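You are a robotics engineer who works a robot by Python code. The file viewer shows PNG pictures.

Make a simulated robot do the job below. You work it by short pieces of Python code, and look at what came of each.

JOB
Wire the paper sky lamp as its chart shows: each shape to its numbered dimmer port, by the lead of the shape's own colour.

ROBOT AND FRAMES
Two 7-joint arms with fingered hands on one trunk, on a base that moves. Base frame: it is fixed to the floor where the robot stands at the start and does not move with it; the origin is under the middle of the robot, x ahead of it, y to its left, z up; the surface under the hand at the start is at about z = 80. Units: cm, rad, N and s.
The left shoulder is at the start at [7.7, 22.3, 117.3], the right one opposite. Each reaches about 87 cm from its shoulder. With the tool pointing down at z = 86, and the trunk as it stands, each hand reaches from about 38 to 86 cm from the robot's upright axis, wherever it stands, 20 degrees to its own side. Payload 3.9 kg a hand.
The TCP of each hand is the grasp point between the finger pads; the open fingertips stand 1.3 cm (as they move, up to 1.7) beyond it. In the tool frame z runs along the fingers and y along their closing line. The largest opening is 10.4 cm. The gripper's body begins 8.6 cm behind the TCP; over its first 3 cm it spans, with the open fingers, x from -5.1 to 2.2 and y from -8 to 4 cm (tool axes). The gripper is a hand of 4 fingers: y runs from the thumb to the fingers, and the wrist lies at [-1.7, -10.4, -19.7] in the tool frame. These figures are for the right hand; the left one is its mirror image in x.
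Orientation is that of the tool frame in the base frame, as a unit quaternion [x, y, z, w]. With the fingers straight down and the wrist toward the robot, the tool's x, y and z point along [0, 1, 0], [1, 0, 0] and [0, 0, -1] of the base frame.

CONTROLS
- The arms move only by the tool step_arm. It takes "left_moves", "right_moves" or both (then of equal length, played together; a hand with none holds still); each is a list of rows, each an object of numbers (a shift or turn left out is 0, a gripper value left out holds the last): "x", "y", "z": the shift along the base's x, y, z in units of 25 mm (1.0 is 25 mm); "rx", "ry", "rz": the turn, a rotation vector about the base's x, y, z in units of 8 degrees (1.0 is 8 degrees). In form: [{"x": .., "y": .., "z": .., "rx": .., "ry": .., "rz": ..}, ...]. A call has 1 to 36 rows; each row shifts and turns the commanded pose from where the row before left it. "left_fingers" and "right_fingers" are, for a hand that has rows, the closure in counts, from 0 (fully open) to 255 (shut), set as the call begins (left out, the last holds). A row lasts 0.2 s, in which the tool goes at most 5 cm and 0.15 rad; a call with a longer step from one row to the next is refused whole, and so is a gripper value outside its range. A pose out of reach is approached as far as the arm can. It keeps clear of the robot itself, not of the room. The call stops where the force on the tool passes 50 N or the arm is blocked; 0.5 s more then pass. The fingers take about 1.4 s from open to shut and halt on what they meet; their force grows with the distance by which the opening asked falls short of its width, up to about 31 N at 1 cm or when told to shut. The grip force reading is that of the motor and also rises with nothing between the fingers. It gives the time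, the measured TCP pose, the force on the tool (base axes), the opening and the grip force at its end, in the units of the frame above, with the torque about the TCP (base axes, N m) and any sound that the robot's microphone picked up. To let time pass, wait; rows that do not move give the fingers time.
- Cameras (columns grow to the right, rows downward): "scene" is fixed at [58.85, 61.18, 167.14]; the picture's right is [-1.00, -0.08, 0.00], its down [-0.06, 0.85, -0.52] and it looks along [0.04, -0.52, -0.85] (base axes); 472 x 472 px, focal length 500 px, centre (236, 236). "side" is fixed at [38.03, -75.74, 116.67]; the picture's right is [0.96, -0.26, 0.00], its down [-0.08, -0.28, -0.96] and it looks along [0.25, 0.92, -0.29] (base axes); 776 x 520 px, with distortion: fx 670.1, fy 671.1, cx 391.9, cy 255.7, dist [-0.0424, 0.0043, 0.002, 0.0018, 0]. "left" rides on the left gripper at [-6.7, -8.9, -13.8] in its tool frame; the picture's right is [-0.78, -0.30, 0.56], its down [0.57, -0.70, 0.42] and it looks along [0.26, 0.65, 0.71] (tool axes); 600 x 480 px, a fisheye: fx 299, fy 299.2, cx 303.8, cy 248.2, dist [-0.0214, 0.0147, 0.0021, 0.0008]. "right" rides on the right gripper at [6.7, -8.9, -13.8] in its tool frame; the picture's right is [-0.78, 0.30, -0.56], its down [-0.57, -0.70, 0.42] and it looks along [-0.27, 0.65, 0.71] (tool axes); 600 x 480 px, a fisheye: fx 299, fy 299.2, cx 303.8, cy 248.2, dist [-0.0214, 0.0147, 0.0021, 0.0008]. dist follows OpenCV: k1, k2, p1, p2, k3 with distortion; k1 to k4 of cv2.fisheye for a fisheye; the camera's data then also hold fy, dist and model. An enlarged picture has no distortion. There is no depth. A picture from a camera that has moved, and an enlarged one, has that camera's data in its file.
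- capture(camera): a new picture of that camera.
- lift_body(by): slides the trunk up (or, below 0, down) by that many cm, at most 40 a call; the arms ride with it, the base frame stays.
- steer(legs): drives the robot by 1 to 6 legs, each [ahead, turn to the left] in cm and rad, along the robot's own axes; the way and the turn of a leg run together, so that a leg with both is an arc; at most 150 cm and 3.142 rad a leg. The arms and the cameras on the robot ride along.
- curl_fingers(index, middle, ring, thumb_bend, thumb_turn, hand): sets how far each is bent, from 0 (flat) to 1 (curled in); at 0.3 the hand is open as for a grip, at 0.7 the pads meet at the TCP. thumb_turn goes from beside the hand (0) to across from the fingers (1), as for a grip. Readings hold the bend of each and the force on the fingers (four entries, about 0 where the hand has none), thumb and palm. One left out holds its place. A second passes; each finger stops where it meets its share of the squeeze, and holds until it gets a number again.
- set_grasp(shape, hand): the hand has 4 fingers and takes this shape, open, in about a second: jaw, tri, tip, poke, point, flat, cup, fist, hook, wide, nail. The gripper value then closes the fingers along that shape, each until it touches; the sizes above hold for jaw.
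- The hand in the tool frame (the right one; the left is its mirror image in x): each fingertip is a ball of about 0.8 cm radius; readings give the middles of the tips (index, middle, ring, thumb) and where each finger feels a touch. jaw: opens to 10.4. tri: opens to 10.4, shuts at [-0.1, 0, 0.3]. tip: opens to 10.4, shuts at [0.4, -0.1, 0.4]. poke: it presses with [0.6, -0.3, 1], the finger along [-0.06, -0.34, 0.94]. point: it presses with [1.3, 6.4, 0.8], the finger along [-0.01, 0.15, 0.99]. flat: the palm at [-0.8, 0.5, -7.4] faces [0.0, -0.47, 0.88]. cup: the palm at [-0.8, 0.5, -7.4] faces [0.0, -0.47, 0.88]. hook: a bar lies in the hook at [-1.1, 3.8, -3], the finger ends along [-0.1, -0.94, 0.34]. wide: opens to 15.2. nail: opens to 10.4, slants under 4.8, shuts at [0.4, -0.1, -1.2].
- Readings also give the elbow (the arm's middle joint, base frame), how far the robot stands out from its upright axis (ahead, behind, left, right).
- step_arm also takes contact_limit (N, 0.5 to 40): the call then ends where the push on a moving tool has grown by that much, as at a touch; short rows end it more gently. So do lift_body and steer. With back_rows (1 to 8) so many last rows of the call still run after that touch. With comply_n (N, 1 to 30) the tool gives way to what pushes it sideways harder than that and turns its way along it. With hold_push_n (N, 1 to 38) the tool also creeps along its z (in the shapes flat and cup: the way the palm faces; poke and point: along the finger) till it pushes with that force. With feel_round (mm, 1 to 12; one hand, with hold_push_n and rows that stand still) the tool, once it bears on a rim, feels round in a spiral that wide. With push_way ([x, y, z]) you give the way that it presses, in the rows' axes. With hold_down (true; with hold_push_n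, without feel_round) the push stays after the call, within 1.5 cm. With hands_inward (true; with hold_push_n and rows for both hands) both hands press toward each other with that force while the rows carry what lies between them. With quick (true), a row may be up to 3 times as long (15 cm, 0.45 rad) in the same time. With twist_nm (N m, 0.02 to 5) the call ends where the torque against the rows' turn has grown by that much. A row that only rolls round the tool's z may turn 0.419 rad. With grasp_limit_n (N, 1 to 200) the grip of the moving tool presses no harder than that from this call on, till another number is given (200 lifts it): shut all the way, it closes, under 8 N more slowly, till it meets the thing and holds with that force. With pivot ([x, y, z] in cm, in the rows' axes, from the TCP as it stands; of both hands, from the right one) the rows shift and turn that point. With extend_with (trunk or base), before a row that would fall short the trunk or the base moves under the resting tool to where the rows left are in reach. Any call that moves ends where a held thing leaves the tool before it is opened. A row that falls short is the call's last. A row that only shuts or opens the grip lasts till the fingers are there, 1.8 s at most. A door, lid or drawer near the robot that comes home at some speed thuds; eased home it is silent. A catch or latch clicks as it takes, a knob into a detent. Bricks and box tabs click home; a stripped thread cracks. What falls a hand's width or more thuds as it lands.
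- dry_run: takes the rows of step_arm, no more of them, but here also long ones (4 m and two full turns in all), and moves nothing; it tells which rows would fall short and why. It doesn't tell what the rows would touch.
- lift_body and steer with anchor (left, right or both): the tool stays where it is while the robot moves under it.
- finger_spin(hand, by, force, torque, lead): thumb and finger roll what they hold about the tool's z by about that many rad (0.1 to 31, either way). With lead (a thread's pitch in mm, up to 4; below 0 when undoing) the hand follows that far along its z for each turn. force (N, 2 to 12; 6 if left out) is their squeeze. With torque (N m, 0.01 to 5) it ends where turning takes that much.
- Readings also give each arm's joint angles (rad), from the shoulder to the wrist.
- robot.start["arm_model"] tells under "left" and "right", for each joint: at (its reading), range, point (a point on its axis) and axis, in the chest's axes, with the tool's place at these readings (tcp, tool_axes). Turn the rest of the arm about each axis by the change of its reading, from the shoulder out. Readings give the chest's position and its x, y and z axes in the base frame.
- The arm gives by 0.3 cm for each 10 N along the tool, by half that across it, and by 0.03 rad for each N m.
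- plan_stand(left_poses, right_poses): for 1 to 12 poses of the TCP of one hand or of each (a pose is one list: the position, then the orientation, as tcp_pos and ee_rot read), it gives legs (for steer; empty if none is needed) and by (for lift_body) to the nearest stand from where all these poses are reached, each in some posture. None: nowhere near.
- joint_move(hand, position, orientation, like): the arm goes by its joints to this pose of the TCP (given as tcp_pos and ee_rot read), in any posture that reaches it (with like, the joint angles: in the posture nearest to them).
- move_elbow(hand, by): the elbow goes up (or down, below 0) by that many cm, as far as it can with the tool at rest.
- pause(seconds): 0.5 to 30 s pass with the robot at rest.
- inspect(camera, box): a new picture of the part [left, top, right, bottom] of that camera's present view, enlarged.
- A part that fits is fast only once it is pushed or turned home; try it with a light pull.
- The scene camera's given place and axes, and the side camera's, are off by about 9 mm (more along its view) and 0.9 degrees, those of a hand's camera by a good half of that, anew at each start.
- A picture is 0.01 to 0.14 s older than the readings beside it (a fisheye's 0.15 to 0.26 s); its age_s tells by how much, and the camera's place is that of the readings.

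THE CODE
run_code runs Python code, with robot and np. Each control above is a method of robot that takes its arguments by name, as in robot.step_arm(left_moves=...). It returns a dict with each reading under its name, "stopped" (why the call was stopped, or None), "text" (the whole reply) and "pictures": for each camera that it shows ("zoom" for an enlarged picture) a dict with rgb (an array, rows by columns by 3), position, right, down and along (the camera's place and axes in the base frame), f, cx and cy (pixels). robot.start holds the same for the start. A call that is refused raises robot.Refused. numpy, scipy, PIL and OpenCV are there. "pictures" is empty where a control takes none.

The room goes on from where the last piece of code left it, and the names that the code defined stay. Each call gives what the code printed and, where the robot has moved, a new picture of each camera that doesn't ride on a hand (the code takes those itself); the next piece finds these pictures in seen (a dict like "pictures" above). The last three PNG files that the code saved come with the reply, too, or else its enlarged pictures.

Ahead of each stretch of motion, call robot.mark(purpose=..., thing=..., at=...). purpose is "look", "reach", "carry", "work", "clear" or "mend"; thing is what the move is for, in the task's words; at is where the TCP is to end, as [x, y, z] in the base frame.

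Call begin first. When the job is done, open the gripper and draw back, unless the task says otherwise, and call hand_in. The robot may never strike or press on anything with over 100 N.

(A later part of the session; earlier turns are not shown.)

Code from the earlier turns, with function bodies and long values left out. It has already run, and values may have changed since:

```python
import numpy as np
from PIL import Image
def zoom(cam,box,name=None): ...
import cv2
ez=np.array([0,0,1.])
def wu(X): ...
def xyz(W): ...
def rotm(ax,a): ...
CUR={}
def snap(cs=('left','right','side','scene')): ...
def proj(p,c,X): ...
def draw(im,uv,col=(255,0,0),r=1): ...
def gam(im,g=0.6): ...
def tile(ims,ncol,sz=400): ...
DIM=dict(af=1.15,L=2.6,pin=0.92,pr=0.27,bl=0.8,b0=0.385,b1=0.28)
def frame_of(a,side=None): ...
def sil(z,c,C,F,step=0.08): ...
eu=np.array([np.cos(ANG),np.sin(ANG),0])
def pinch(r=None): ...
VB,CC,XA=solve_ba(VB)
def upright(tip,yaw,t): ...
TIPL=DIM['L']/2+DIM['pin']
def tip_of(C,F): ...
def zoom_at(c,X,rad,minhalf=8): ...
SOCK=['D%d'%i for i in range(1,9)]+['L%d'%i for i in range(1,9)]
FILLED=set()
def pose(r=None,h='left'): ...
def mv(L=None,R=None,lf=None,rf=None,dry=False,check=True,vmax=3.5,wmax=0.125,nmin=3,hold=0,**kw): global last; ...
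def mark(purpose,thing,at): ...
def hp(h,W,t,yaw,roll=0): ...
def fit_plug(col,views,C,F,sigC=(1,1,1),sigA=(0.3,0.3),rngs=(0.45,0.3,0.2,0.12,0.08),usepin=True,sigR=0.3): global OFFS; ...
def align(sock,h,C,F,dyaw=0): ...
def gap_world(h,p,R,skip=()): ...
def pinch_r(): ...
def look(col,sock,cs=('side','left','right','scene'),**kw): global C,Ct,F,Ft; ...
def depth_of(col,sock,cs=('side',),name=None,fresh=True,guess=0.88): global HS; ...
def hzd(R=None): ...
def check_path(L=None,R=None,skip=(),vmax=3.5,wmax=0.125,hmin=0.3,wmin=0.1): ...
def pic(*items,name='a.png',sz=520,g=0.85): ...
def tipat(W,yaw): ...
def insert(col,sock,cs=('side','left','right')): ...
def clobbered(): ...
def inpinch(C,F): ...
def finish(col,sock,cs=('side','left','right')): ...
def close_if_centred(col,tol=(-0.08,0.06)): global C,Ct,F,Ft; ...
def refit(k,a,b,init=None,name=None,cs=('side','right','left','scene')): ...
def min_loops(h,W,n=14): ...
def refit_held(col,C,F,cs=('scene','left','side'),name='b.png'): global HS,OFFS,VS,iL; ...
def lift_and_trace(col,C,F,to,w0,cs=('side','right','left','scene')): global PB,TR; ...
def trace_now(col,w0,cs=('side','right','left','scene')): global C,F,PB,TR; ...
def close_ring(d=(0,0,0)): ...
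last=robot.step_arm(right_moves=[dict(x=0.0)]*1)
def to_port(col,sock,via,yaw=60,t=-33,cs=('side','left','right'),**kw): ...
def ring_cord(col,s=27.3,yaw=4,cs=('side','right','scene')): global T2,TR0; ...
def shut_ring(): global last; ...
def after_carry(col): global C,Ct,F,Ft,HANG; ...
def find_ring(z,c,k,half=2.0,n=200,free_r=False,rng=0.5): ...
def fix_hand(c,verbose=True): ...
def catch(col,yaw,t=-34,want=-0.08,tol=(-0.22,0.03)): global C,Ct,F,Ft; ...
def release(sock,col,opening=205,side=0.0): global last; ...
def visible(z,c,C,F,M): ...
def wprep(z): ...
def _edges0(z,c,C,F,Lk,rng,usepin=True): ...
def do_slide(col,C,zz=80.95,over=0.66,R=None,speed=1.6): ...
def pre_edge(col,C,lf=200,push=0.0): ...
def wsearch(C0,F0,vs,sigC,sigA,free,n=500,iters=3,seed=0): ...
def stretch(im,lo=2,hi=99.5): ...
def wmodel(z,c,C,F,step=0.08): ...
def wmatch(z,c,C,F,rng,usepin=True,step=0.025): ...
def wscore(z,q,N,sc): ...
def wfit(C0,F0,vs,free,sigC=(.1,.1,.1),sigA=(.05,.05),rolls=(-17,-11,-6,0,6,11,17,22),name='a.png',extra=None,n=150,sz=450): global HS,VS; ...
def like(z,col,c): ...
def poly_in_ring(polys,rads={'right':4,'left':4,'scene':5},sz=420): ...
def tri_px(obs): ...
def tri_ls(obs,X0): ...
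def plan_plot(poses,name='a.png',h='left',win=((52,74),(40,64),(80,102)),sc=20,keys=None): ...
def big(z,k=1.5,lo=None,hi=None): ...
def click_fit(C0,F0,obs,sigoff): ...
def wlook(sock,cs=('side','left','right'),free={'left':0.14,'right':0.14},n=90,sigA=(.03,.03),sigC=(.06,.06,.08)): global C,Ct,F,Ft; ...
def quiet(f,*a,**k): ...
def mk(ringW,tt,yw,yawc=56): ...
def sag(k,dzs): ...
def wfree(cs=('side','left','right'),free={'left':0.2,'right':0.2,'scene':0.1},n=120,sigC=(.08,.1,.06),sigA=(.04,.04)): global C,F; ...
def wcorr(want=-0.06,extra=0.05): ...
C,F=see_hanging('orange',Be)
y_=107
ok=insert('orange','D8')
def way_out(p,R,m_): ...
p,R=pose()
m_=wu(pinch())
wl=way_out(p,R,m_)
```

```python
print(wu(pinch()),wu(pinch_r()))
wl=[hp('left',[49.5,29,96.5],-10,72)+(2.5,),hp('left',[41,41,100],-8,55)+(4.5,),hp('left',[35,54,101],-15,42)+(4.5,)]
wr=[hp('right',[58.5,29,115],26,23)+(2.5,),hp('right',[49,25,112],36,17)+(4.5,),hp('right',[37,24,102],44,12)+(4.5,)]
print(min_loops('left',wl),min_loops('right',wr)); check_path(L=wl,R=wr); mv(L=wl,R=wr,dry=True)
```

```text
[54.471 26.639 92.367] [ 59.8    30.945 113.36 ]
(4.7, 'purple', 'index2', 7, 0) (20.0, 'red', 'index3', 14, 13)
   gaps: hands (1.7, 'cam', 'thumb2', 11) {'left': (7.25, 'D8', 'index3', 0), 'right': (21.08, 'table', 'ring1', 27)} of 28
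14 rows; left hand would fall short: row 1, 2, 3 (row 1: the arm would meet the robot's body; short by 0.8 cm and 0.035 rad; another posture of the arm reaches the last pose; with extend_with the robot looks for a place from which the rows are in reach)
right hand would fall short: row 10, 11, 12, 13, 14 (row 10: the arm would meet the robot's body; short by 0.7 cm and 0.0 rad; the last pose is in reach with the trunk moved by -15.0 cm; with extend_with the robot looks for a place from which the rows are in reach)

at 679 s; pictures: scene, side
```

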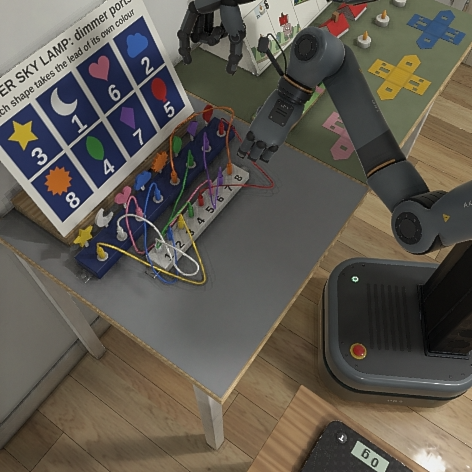

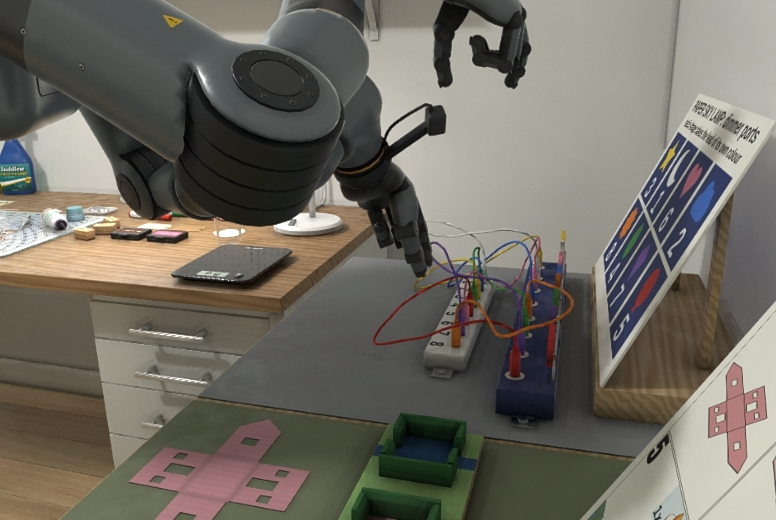

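```python
pr,Rr=pose(None,'right')
Ls={'a':[hp('left',[50,29,93],-14,74)+(2.5,),hp('left',[42.5,39,95],-8,56)+(4.5,),hp('left',[36,55,100],-15,42)+(5,)],
    'b':[hp('left',[50.5,29.5,93.5],-18,74)+(2.5,),hp('left',[43,40,96],-16,56)+(4.5,),hp('left',[36,56,100],-20,42)+(5,)]}
Rs={'1':[(pr+xyz([0,0,1.0]),Rr,3),hp('right',[55,30,113],30,21)+(4,),hp('right',[43,32,103],43,13)+(5,)],
    '2':[(pr+xyz([0,0,1.0]),Rr,3),hp('right',[55,29,113],30,21)+(4,),hp('right',[44,29,104],40,15)+(5,)]}
for a,wl in Ls.items():
    for b,wr in Rs.items():
        print(a,b,min_loops('left',wl)); check_path(L=wl,R=wr); mv(L=wl,R=wr,dry=True)
```

```text
a 1 (4.5, 'purple', 'index2', 7, 0)
   gaps: hands (6.6, 'cam', 'thumb1', 17) {'left': (7.09, 'D8', 'index3', 0), 'right': (20.74, 'D8', 'ring1', 27)} of 28
14 rows; every row is in reach

a 2 (4.5, 'purple', 'index2', 7, 0)
   gaps: hands (7.0, 'cam', 'thumb3', 12) {'left': (7.09, 'D8', 'index3', 0), 'right': (21.41, 'D8', 'ring1', 27)} of 28
14 rows; every row is in reach

b 1 (4.4, 'purple', 'index2', 7, 0)
   gaps: hands (7.0, 'cam', 'thumb1', 11) {'left': (7.1, 'D8', 'index3', 0), 'right': (20.74, 'D8', 'ring1', 27)} of 28
14 rows; every row is in reach

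b 2 (4.4, 'purple', 'index2', 7, 0)
   gaps: hands (6.9, 'cam', 'thumb1', 11) {'left': (7.1, 'D8', 'index3', 0), 'right': (21.41, 'D8', 'ring1', 27)} of 28
14 rows; every row is in reach
at 679 s; pictures: scene, side
```

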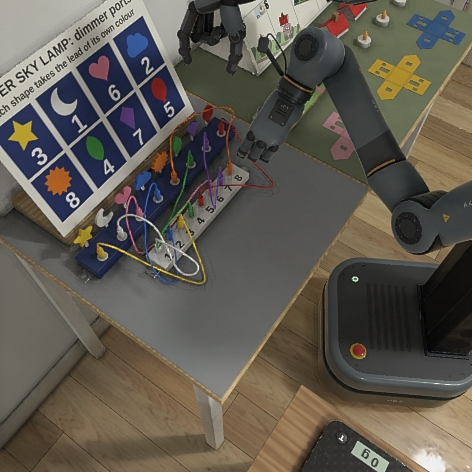

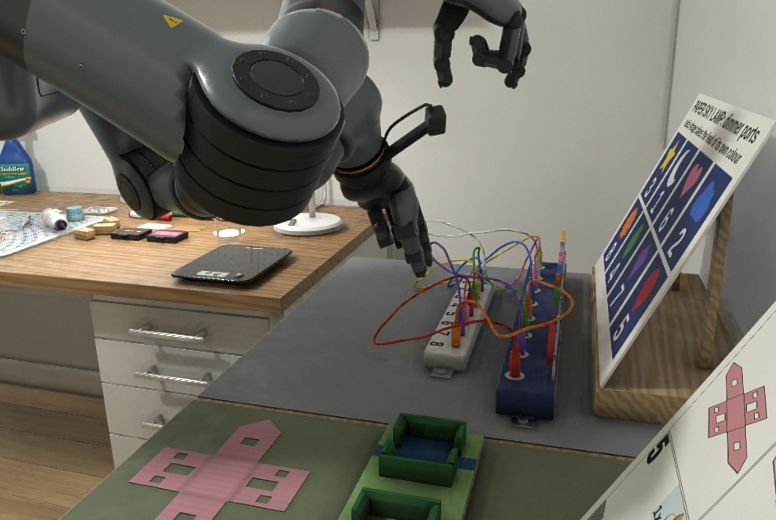

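```python
wl,wr=Ls['b'],Rs['1']
mark('clear','the wired lamp and dimmer',wl[-1][0])
mv(L=wl,R=wr,lf=0,rf=0,hold=2)
snap(); print(fix_hand('left'),fix_hand('right'))
def wide(c,pts,pad=12):
    uv=proj(CUR[c],c,np.array(pts)); H,W=CUR[c]['rgb'].shape[:2]
    box=[max(0,int(uv[:,0].min()-pad)),max(0,int(uv[:,1].min()-pad)),min(W,int(uv[:,0].max()+pad)),min(H,int(uv[:,1].max()+pad))]
    return zoom(c,box)
pts=[XA[k] for k in SOCK]+[XA[k]+xyz([3.5,0,7]) for k in SOCK if k[0]=='L']+[XA[k]+xyz([-3.5,0,0]) for k in SOCK if k[0]=='D']
for c,n in (('right','a.png'),('scene','b.png'),('left','c.png')):
    z=wide(c,pts); Image.fromarray(cv2.resize(gam(z['rgb'],0.75),None,fx=1.6,fy=1.6,interpolation=cv2.INTER_CUBIC)).save(n)
```

```text
t 682.7 stopped None
   L [ 35.54  56.32 100.42] F [-0.5  0.2  0.3] w 9.97 grip 0.0 ff [0.1, 0.0, 0.0, 0.0, 0.1, 0.0] touch None q [-0.15  0.75 -0.    2.35  0.5  -1.4   1.07] elb [ -8.  44. 105.]
   R [ 42.98  31.74 103.12] F [-0.2  0.  -0.1] w 9.47 grip 0.1 ff [0.0, 0.0, 0.1, 0.0, 0.0, 0.0] touch None q [ 0.39  0.47 -1.1   2.35 -0.14 -1.61  2.14] elb [ 42. -13. 102.]
left fix ['L1', 'L2', 'L3', 'L4', 'L5'] [ 0.108 -0.066  0.025] [-0.15 -0.03  0.08] cost 0.7
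right fix ['L1', 'L2', 'L3', 'L4'] [ 0.099 -0.02  -0.033] [-0.01 -0.06 -0.18] cost 0.6
5 4
at 686 s; pictures: scene, side, a.png, b.png, c.png
```

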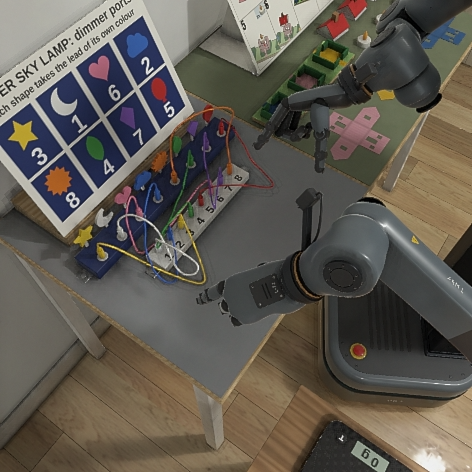

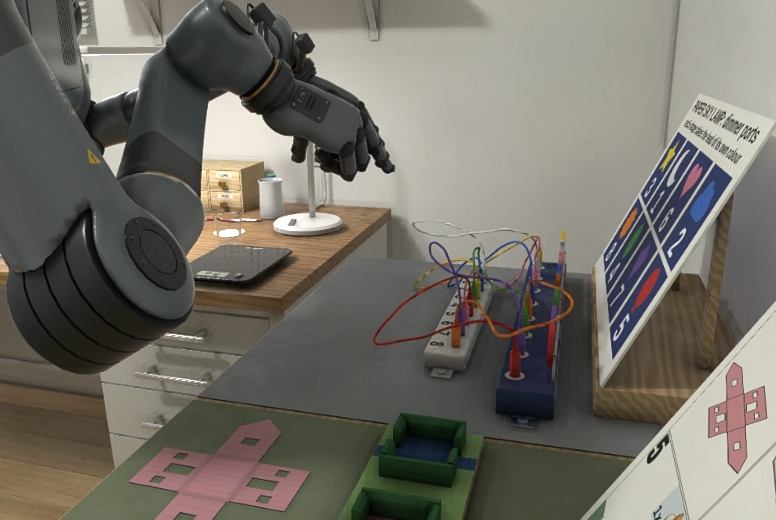

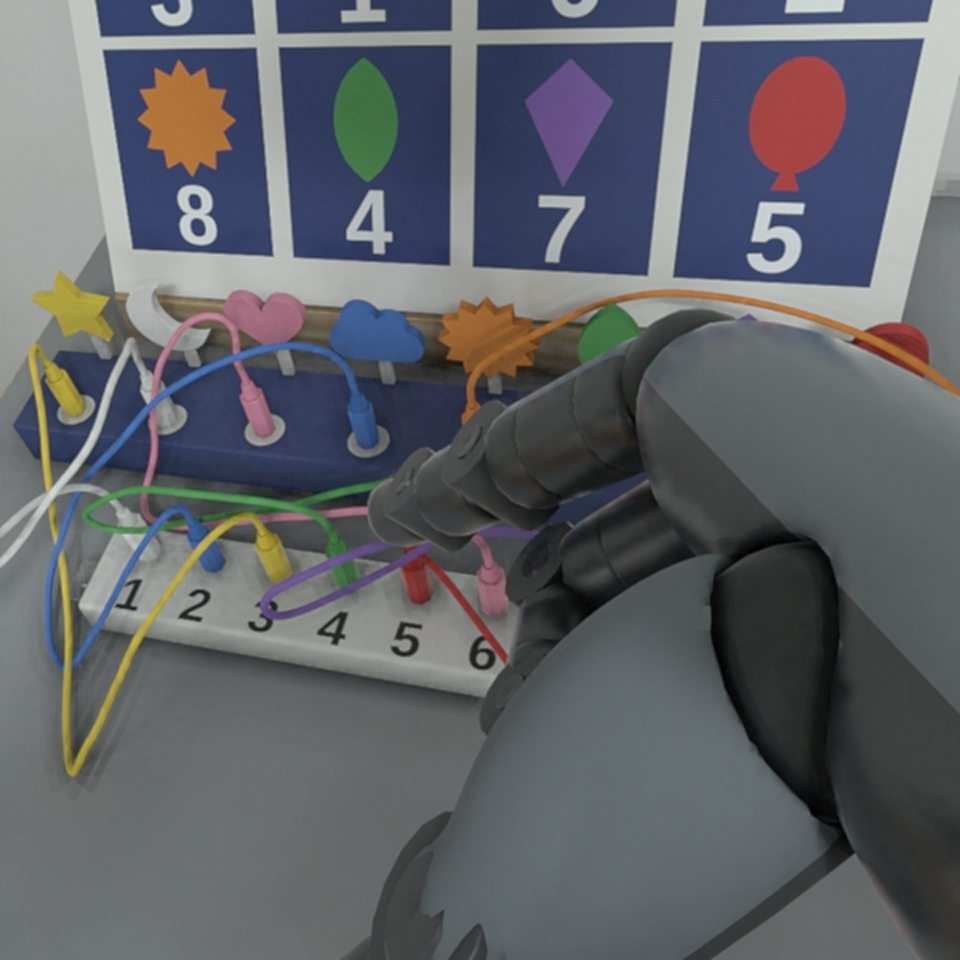

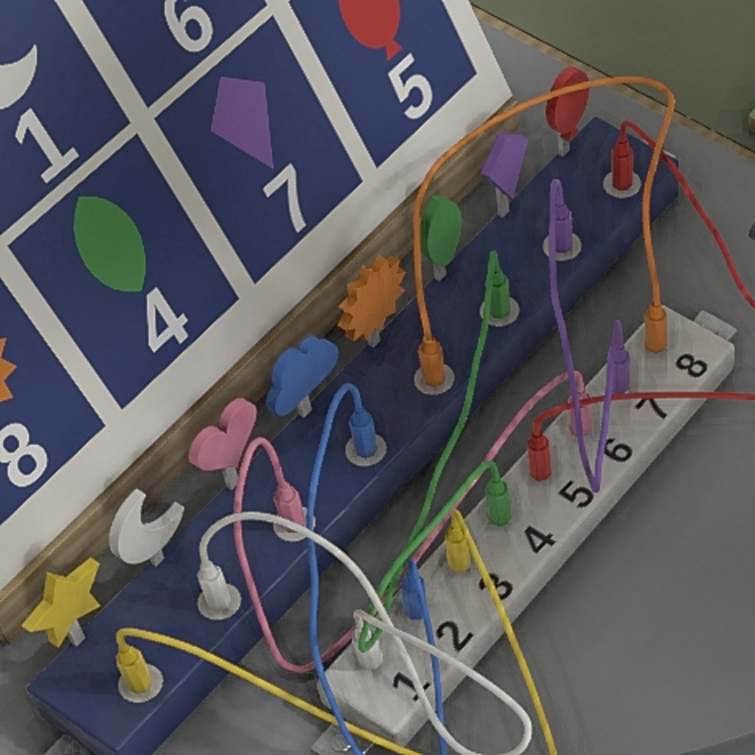

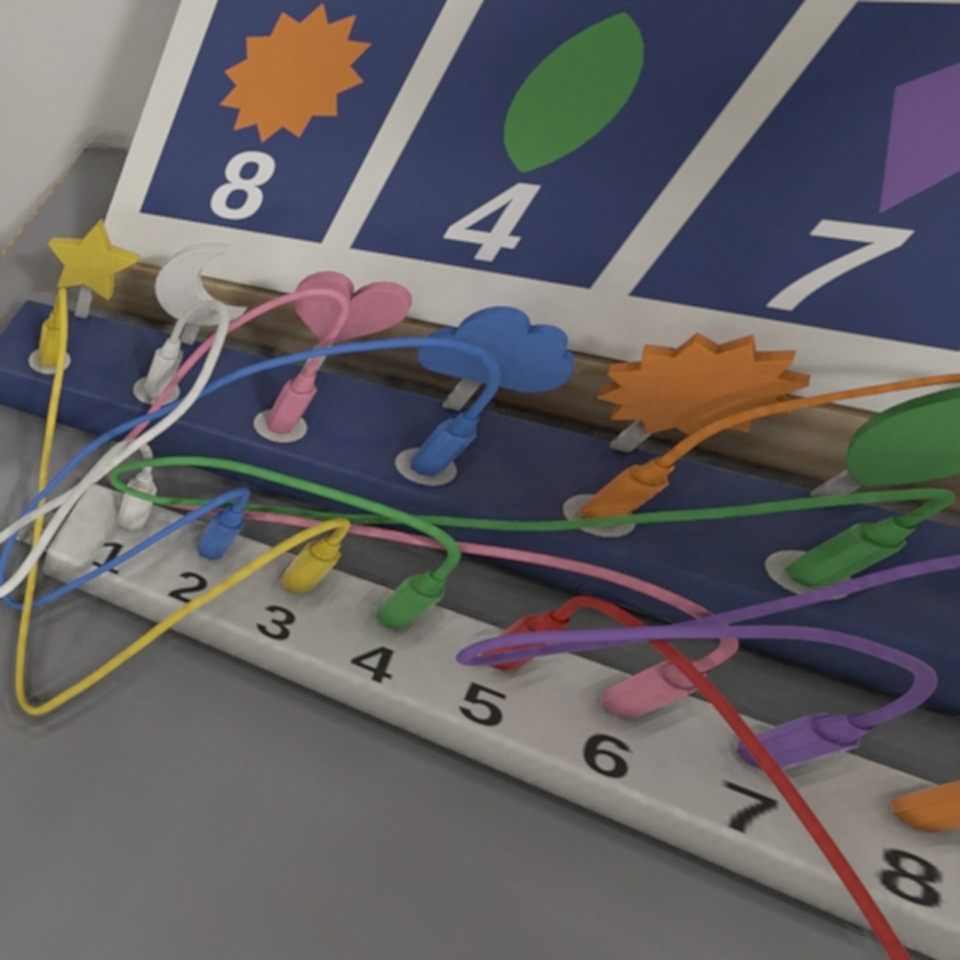

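```python
MAP=[('yellow','L1','D3'),('white','L2','D1'),('pink','L3','D6'),('blue','L4','D2'),('orange','L5','D8'),('green','L6','D4'),('purple','L7','D7'),('red','L8','D5')]
snap(); fix_hand('left',False); fix_hand('right',False); HS={'left':0.04,'right':0.04}
rowsL=[];rowsS=[]
for col,a,b in MAP:
    out=[]
    for s_ in (a,b):
        try: d=depth_of(col,s_,cs=('side','left','right','scene'),fresh=False,guess=0.8)
        except Exception as e: d=str(e)[:30]
        out.append((s_,d))
    print(col,out)
def tiles(c,socks,rad=2.6):
    ims=[]
    for s_ in socks:
        Cs=XA[s_]+[0,0,TIPL-0.94]; z=zoom_at(c,Cs,rad)
        if z is None: ims.append(np.zeros((300,300,3),np.uint8)); continue
        im=gam(z['rgb'],0.75); Fs=frame_of(-ez,eu); M,N,K=sil(z,c,Cs,Fs); M=M[M[:,0]<=1.31]; draw(im,proj(z,c,Cs+M[::2]@Fs.T),(0,255,255),2); cv2.putText(im,s_,(10,50),0,1.6,(255,255,255),3); ims.append(im)
    return ims
Ls_=['L%d'%i for i in range(1,9)]; Ds_=['D%d'%i for i in range(1,9)]
Image.fromarray(tile(tiles('left',Ls_)+tiles('left',Ds_),4,330)).save('a.png'); Image.fromarray(tile(tiles('scene',Ls_)+tiles('scene',Ds_),4,330)).save('b.png')
```

```text
yellow [('L1', 0.94), ('D3', 0.94)]
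white [('L2', 0.9), ('D1', 0.88)]
pink [('L3', 0.95), ('D6', 0.94)]
blue [('L4', 0.92), ('D2', 0.93)]
orange [('L5', 0.94), ('D8', 0.96)]
green [('L6', 0.95), ('D4', 0.96)]
purple [('L7', 0.92), ('D7', 0.92)]
red [('L8', 0.92), ('D5', 0.95)]
at 726 s; pictures: a.png, b.png
```

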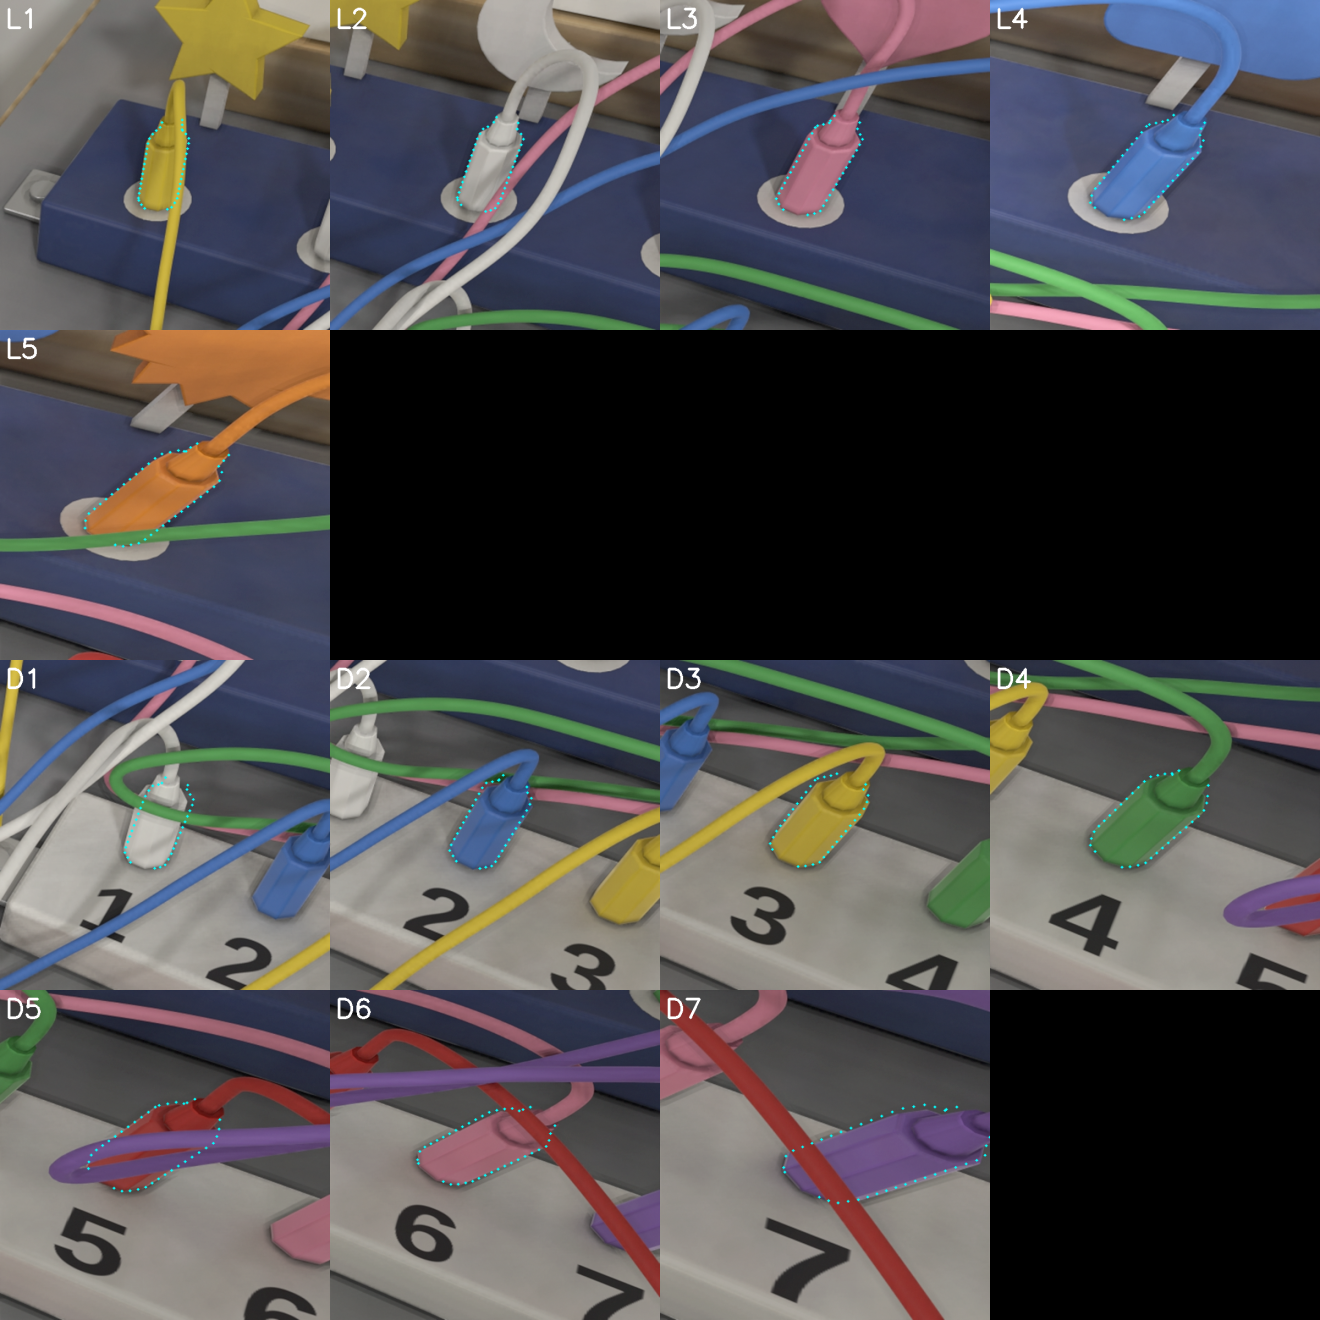

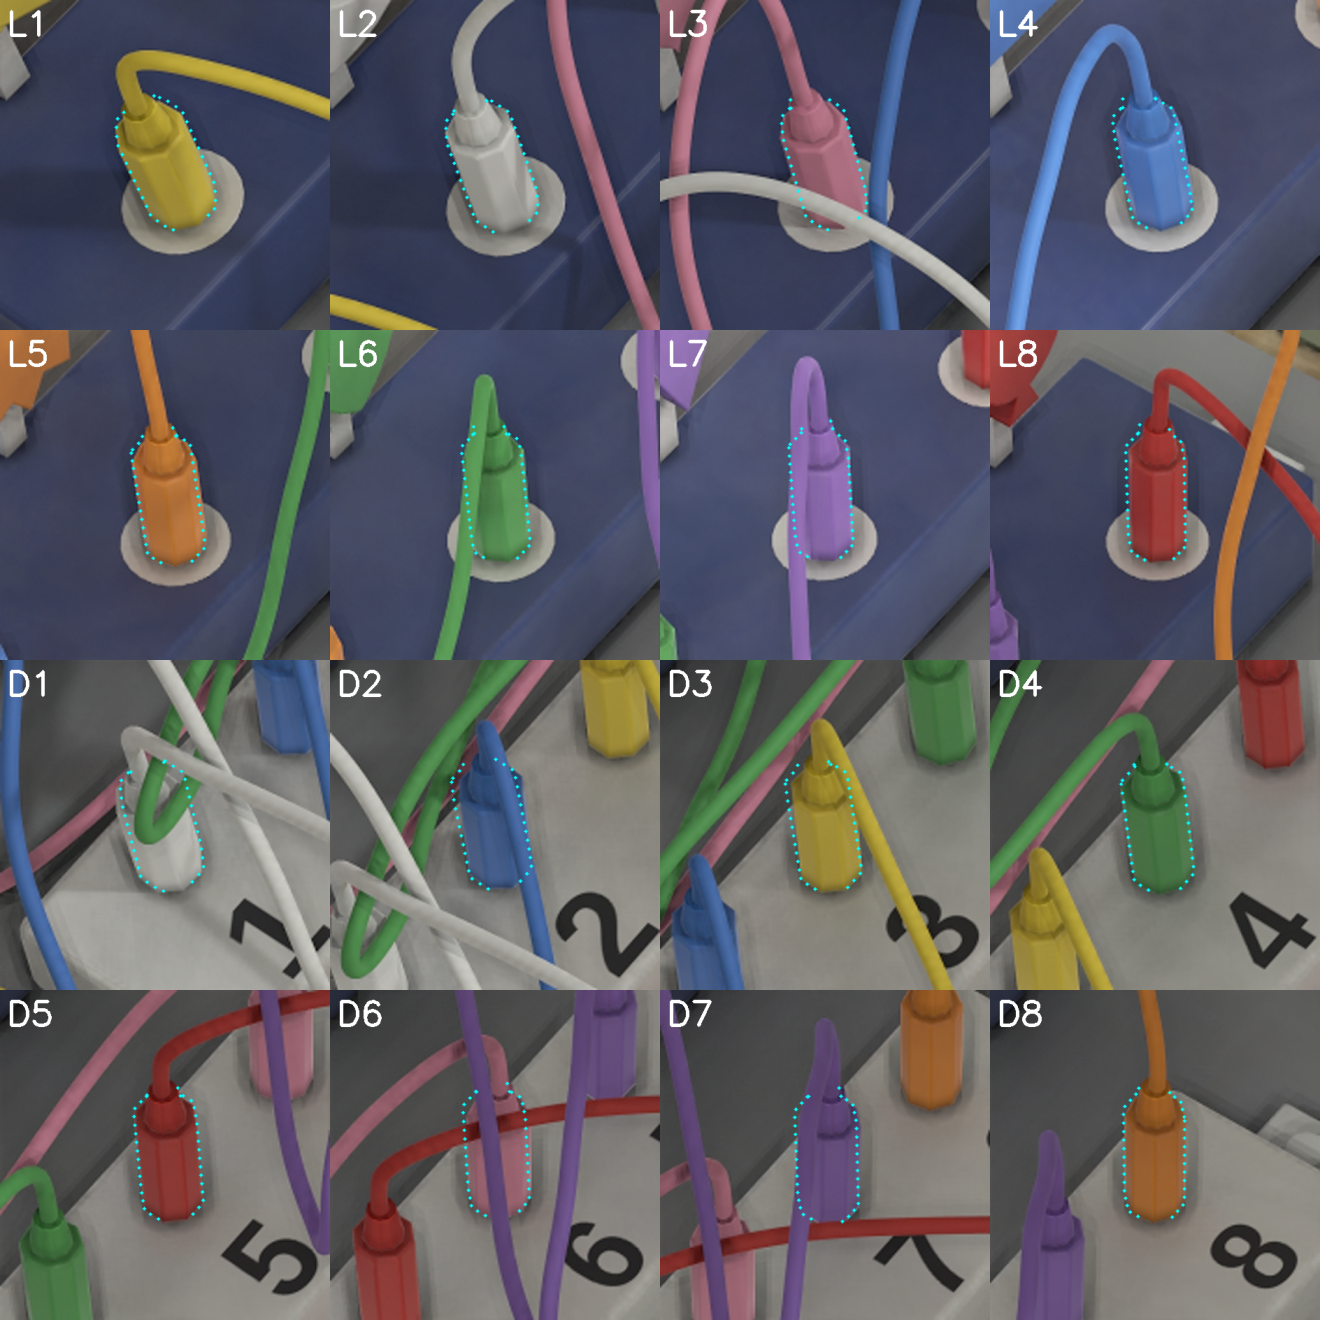

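```python
snap(); fix_hand('left',False); fix_hand('right',False)
ims=[]
for s_ in ('L2','D1'):
    for c,r_ in (('side',2.6),('right',2.0),('left',2.0)):
        Cs=XA[s_]+[0,0,TIPL-0.94]; z=zoom_at(c,Cs+[0,0,0.3],r_); im=stretch(z['rgb'],3); Fs=frame_of(-ez,eu); M,N,K=sil(z,c,Cs,Fs); M=M[M[:,0]<=1.31]; draw(im,proj(z,c,Cs+M[::3]@Fs.T),(255,0,255),2); ims.append(im)
Image.fromarray(tile(ims,3,520)).save('a.png')
for s_ in ('L2','D1'):
    Cs=XA[s_]+[0,0,TIPL-0.94]; vs=[(zoom_at(c,Cs,2.3),c) for c in ('side','scene','right','left')]; Fs=frame_of(-ez,eu)
    rl=max(range(-22,23,4),key=lambda r:sum(wmatch(z,c,Cs,Fs@rotm(np.array([1.,0,0]),np.radians(r)),0.04,step=0.02)[6] for z,c in vs)); Fs=Fs@rotm(np.array([1.,0,0]),np.radians(rl))
    print(s_,rl,[(d,round(sum(wmatch(z,c,XA[s_]+[0,0,TIPL-d],Fs,0.02 if c in('side','scene') else 0.04,step=0.02)[6] for z,c in vs),2)) for d in (0.7,0.78,0.84,0.88,0.92,0.96,1.0,1.05)])
```

```text
L2 -18 [(0.7, 2.48), (0.78, 2.65), (0.84, 2.71), (0.88, 2.74), (0.92, 2.75), (0.96, 2.73), (1.0, 2.72), (1.05, 2.7)]
D1 6 [(0.7, 2.04), (0.78, 2.06), (0.84, 2.11), (0.88, 2.06), (0.92, 1.99), (0.96, 1.97), (1.0, 1.97), (1.05, 1.83)]
at 735 s; pictures: a.png
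```

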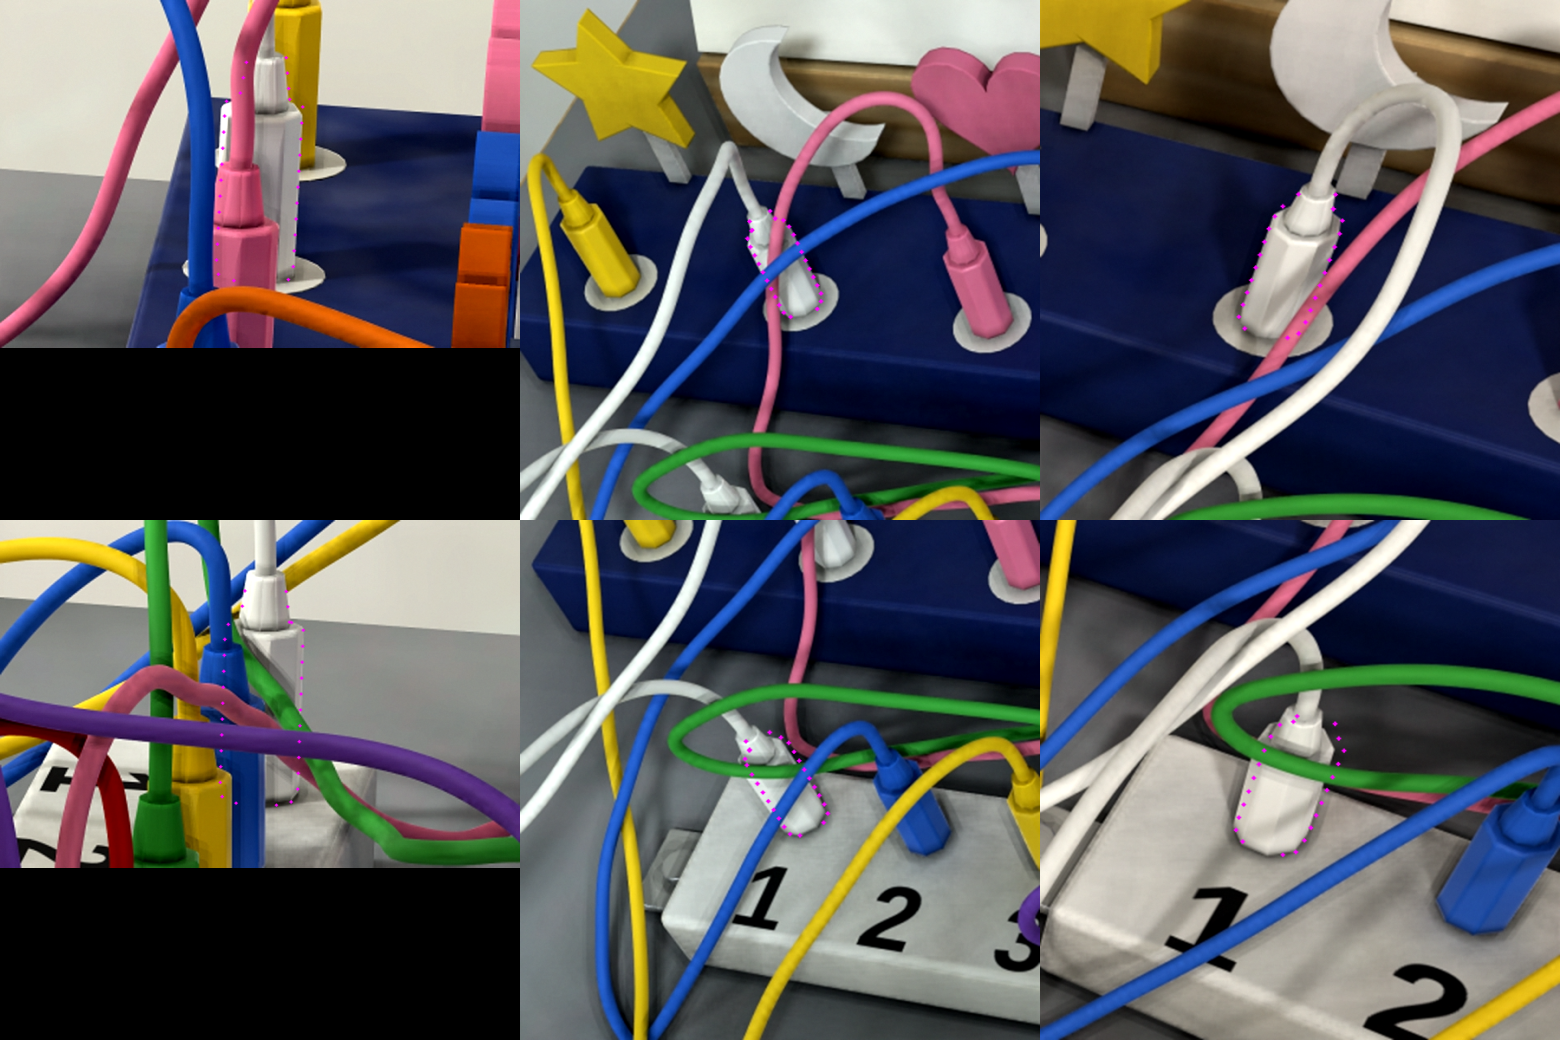

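```python
Cs=XA['D1']+[0,0,TIPL-0.94]
zsd=zoom_at('side',Cs+[0,0,0.3],3.0); zl=zoom_at('left',Cs+[0,0,0.3],1.6); zr=zoom_at('right',Cs+[0,0,0.3],1.6)
Image.fromarray(big(zsd,1.5,20,220)).save('a.png'); Image.fromarray(np.hstack([big(zl,1.25,60,230),big(zr,1.25,60,230)])).save('c.png')
keep=DIM['pin']; DIM['pin']=0.1
try:
    F0=frame_of(-ez-0.06*eu,eu); C0=XA['D1']-F0[:,0]*(TIPL-0.94)
    vs=[(zoom_at(c,Cs,2.3),c) for c in ('side','scene','right','left')]
    Cw_,Fw_=wfit(C0,F0,vs,{'left':0.06,'right':0.06,'scene':0.04},sigC=(.03,.04,.05),sigA=(.025,.025),name='b.png',n=150)
finally: DIM['pin']=keep
print('tip - port',wu(tip_of(Cw_,Fw_)-XA['D1']).round(2),'tilt',np.degrees(np.arccos(-Fw_[2,0])).round(1))
```

```text
rolls [(-17, 2.13), (-11, 2.13), (-6, 2.25), (0, 2.41), (6, 2.43), (11, 2.3), (17, 2.18), (22, 2.13)]
   search 2.49 [58.67 51.12 83.49] [ 0.02 -0.05 -1.  ] [('side', 188, 0.46, [0.03, -0.03]), ('scene', 105, 0.69, [-0.01, 0.02]), ('right', 128, 0.66, [-0.03, -0.03]), ('left', 137, 0.68, [0.0, -0.03])]
plug [58.669 51.147 83.526] axis [ 0.011 -0.052 -0.999] [('side', 103, 0.012, 0.01), ('scene', 88, 0.009, 0.01), ('right', 94, 0.01, 0.02), ('left', 97, 0.009, 0.02)]
tip - port [ 0.   -0.01 -0.89] tilt 3.0
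at 739 s; pictures: a.png, c.png, b.png
```

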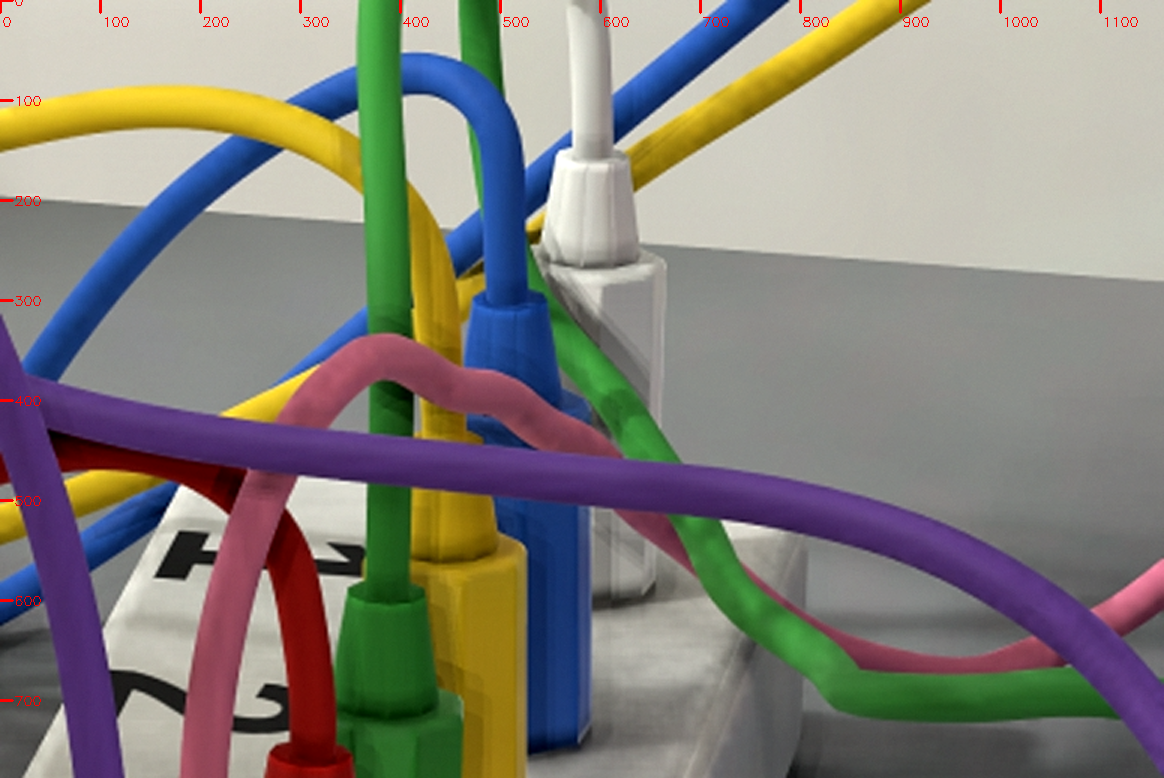

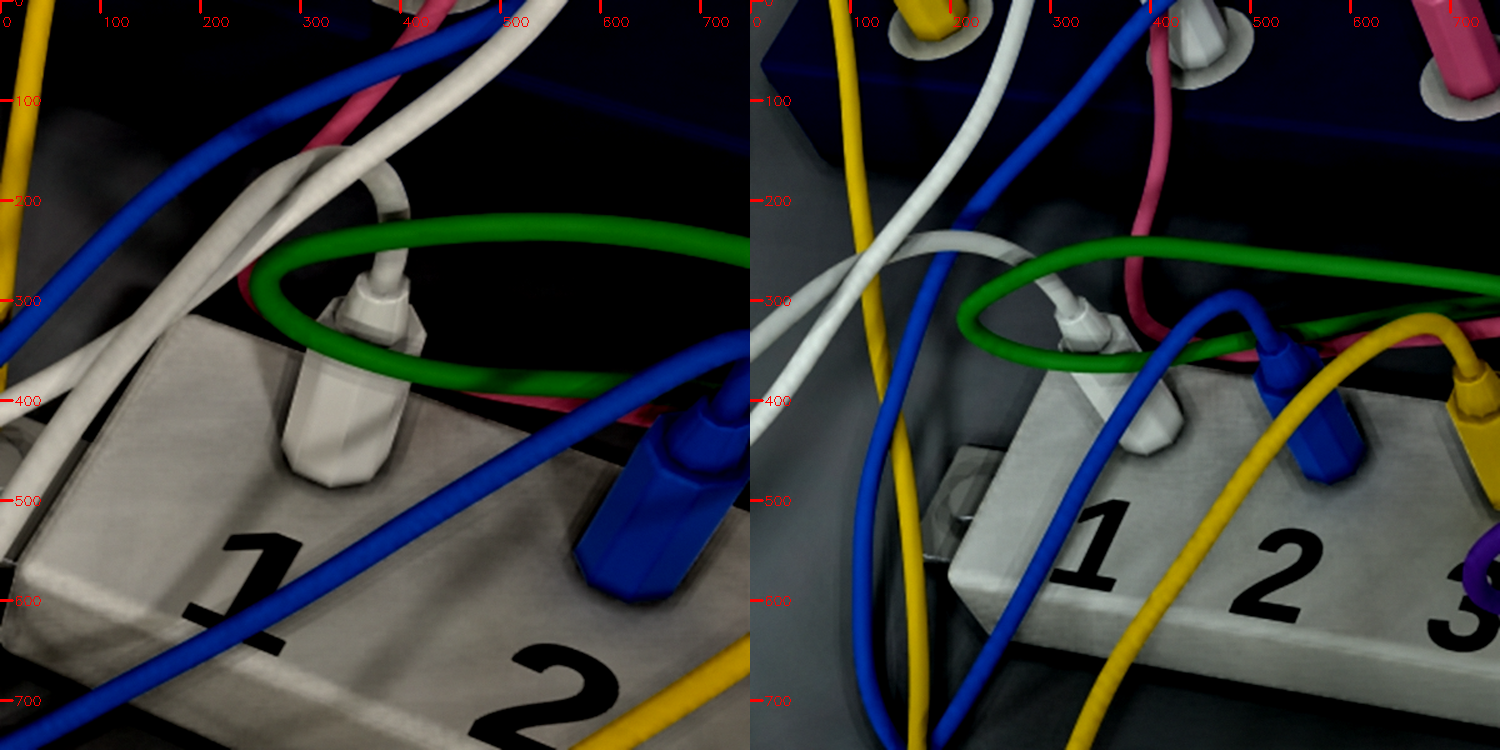

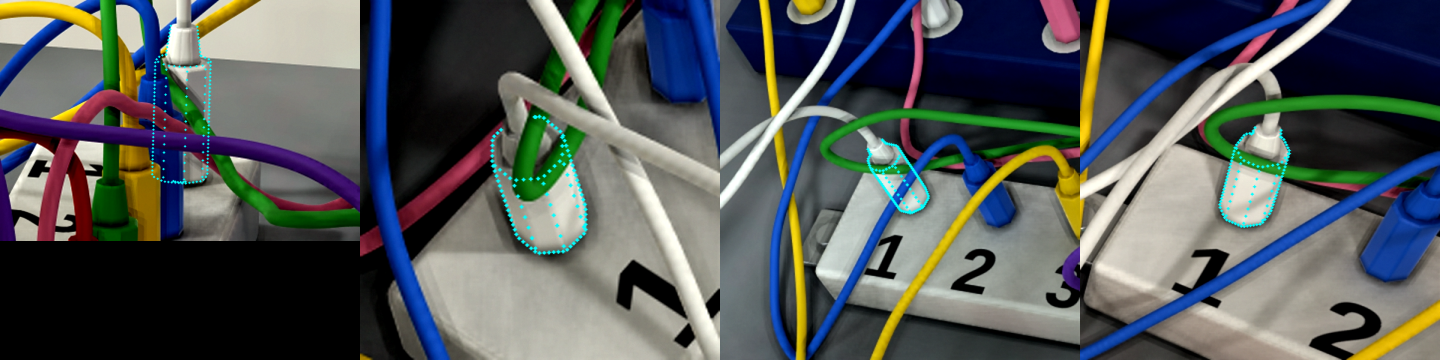

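```python
snap(); fix_hand('left',False); fix_hand('right',False); HS={'left':0.04,'right':0.04,'side':0.012,'scene':0.012}
keep=DIM['pin']; res_={}
for col,a,b in MAP:
    if col=='white': continue
    for s_ in (a,b):
        Cs=XA[s_]+[0,0,TIPL-0.92]; vs=[(zoom_at(c,Cs+[0,0,0.3],2.6),c) for c in ('side','scene','left','right')]; vs=[v for v in vs if v[0] is not None]
        DIM['pin']=0.17
        try: Cc,Fc,info,E=fit_plug(col,vs,Cs,frame_of(-ez,eu),sigC=(.1,.1,.1),sigA=(.06,.06),rngs=(0.2,0.12,0.08),usepin=False,sigR=0.2)
        finally: DIM['pin']=keep
        print(col,s_,'tip',wu(tip_of(Cc,Fc)-XA[s_]).round(2),'tilt %.1f'%np.degrees(np.arccos(-Fc[2,0])),wu(Fc[:,0]).round(3)[:2],[(i[0],i[1]) for i in info])
```

```text
yellow L1 tip [ 0.01  0.   -0.94] tilt 1.1 [ 0.015 -0.013] [('side', 49), ('scene', 73), ('left', 61), ('right', 92)]
yellow D3 tip [-0.    0.01 -0.93] tilt 1.9 [0.029 0.018] [('side', 54), ('scene', 56), ('left', 78), ('right', 78)]
pink L3 tip [-0.   -0.   -0.95] tilt 0.7 [ 0.002 -0.012] [('side', 64), ('scene', 66), ('left', 86), ('right', 87)]
pink D6 tip [ 0.02 -0.01 -0.94] tilt 2.0 [ 0.035 -0.005] [('side', 52), ('scene', 60), ('left', 73), ('right', 70)]
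blue L4 tip [ 0.03 -0.01 -0.91] tilt 2.0 [0.034 0.001] [('side', 50), ('scene', 64), ('left', 70), ('right', 35)]
blue D2 tip [ 0.01  0.02 -0.93] tilt 2.3 [0.034 0.023] [('side', 49), ('scene', 67), ('left', 78), ('right', 68)]
orange L5 tip [-0.   -0.01 -0.94] tilt 0.9 [ 0.015 -0.004] [('side', 65), ('scene', 78), ('left', 75), ('right', 11)]
orange D8 tip [ 0.01 -0.02 -0.96] tilt 0.8 [ 0.01 -0.01] [('side', 90), ('scene', 79), ('right', 0)]
green L6 tip [-0.01  0.05 -0.95] tilt 0.8 [0.004 0.013] [('side', 48), ('scene', 67), ('right', 0)]
green D4 tip [-0.01 -0.02 -0.96] tilt 0.5 [ 0.002 -0.008] [('side', 51), ('scene', 75), ('left', 80), ('right', 41)]
purple L7 tip [ 0.03  0.1  -0.92] tilt 2.3 [0.014 0.037] [('side', 49), ('scene', 70), ('right', 0)]
purple D7 tip [ 0.03 -0.   -0.92] tilt 1.8 [0.031 0.006] [('side', 51), ('scene', 67), ('left', 78), ('right', 0)]
red L8 tip [-0.   -0.01 -0.93] tilt 1.1 [ 0.018 -0.   ] [('side', 98), ('scene', 82), ('right', 0)]
red D5 tip [-0.02 -0.   -0.95] tilt 0.4 [-0.008  0.002] [('side', 62), ('scene', 77), ('left', 53), ('right', 53)]
at 766 s; pictures: 7189_zoom.png, 7190_zoom.png, 7191_zoom.png
```

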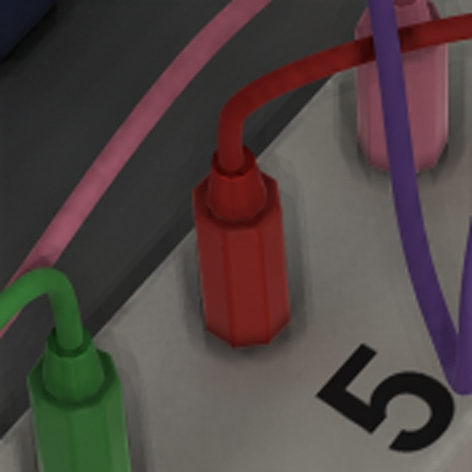

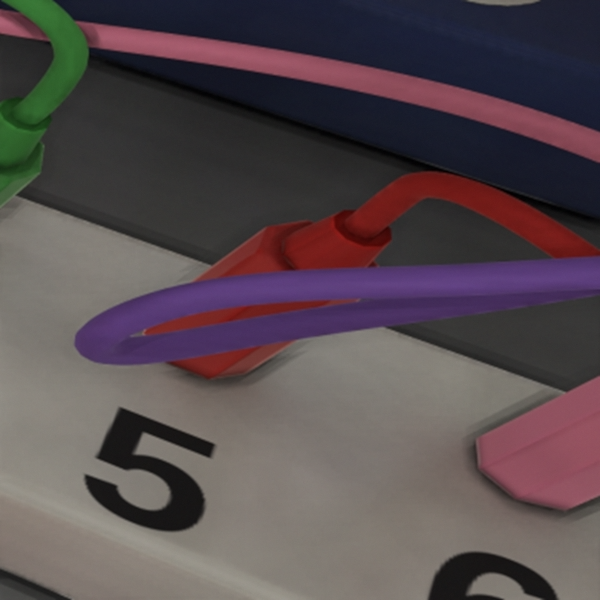

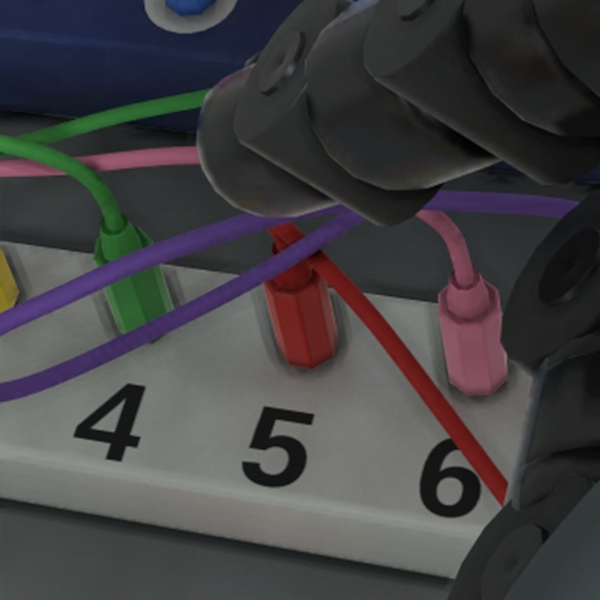

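```python
snap(); st=robot.start['pictures']
def pair(c):
    a=st[c]['rgb']; b=CUR[c]['rgb']; d=np.clip(np.abs(cv2.GaussianBlur(a.astype(np.float32),(0,0),1)-cv2.GaussianBlur(b.astype(np.float32),(0,0),1)).max(2)*4,0,255).astype(np.uint8)
    return a,b,np.dstack([d]*3)
Image.fromarray(np.hstack(pair('scene'))).save('a.png'); a,b,d=pair('side'); Image.fromarray(np.vstack([np.hstack([a,b]),np.hstack([d,np.zeros_like(d)])])).save('b.png')
pic(('side',xyz([61,34,87]),16),('scene',xyz([60,38,86]),25),name='c.png',sz=700)
```

```text
at 770 s; pictures: a.png, b.png, c.png
```

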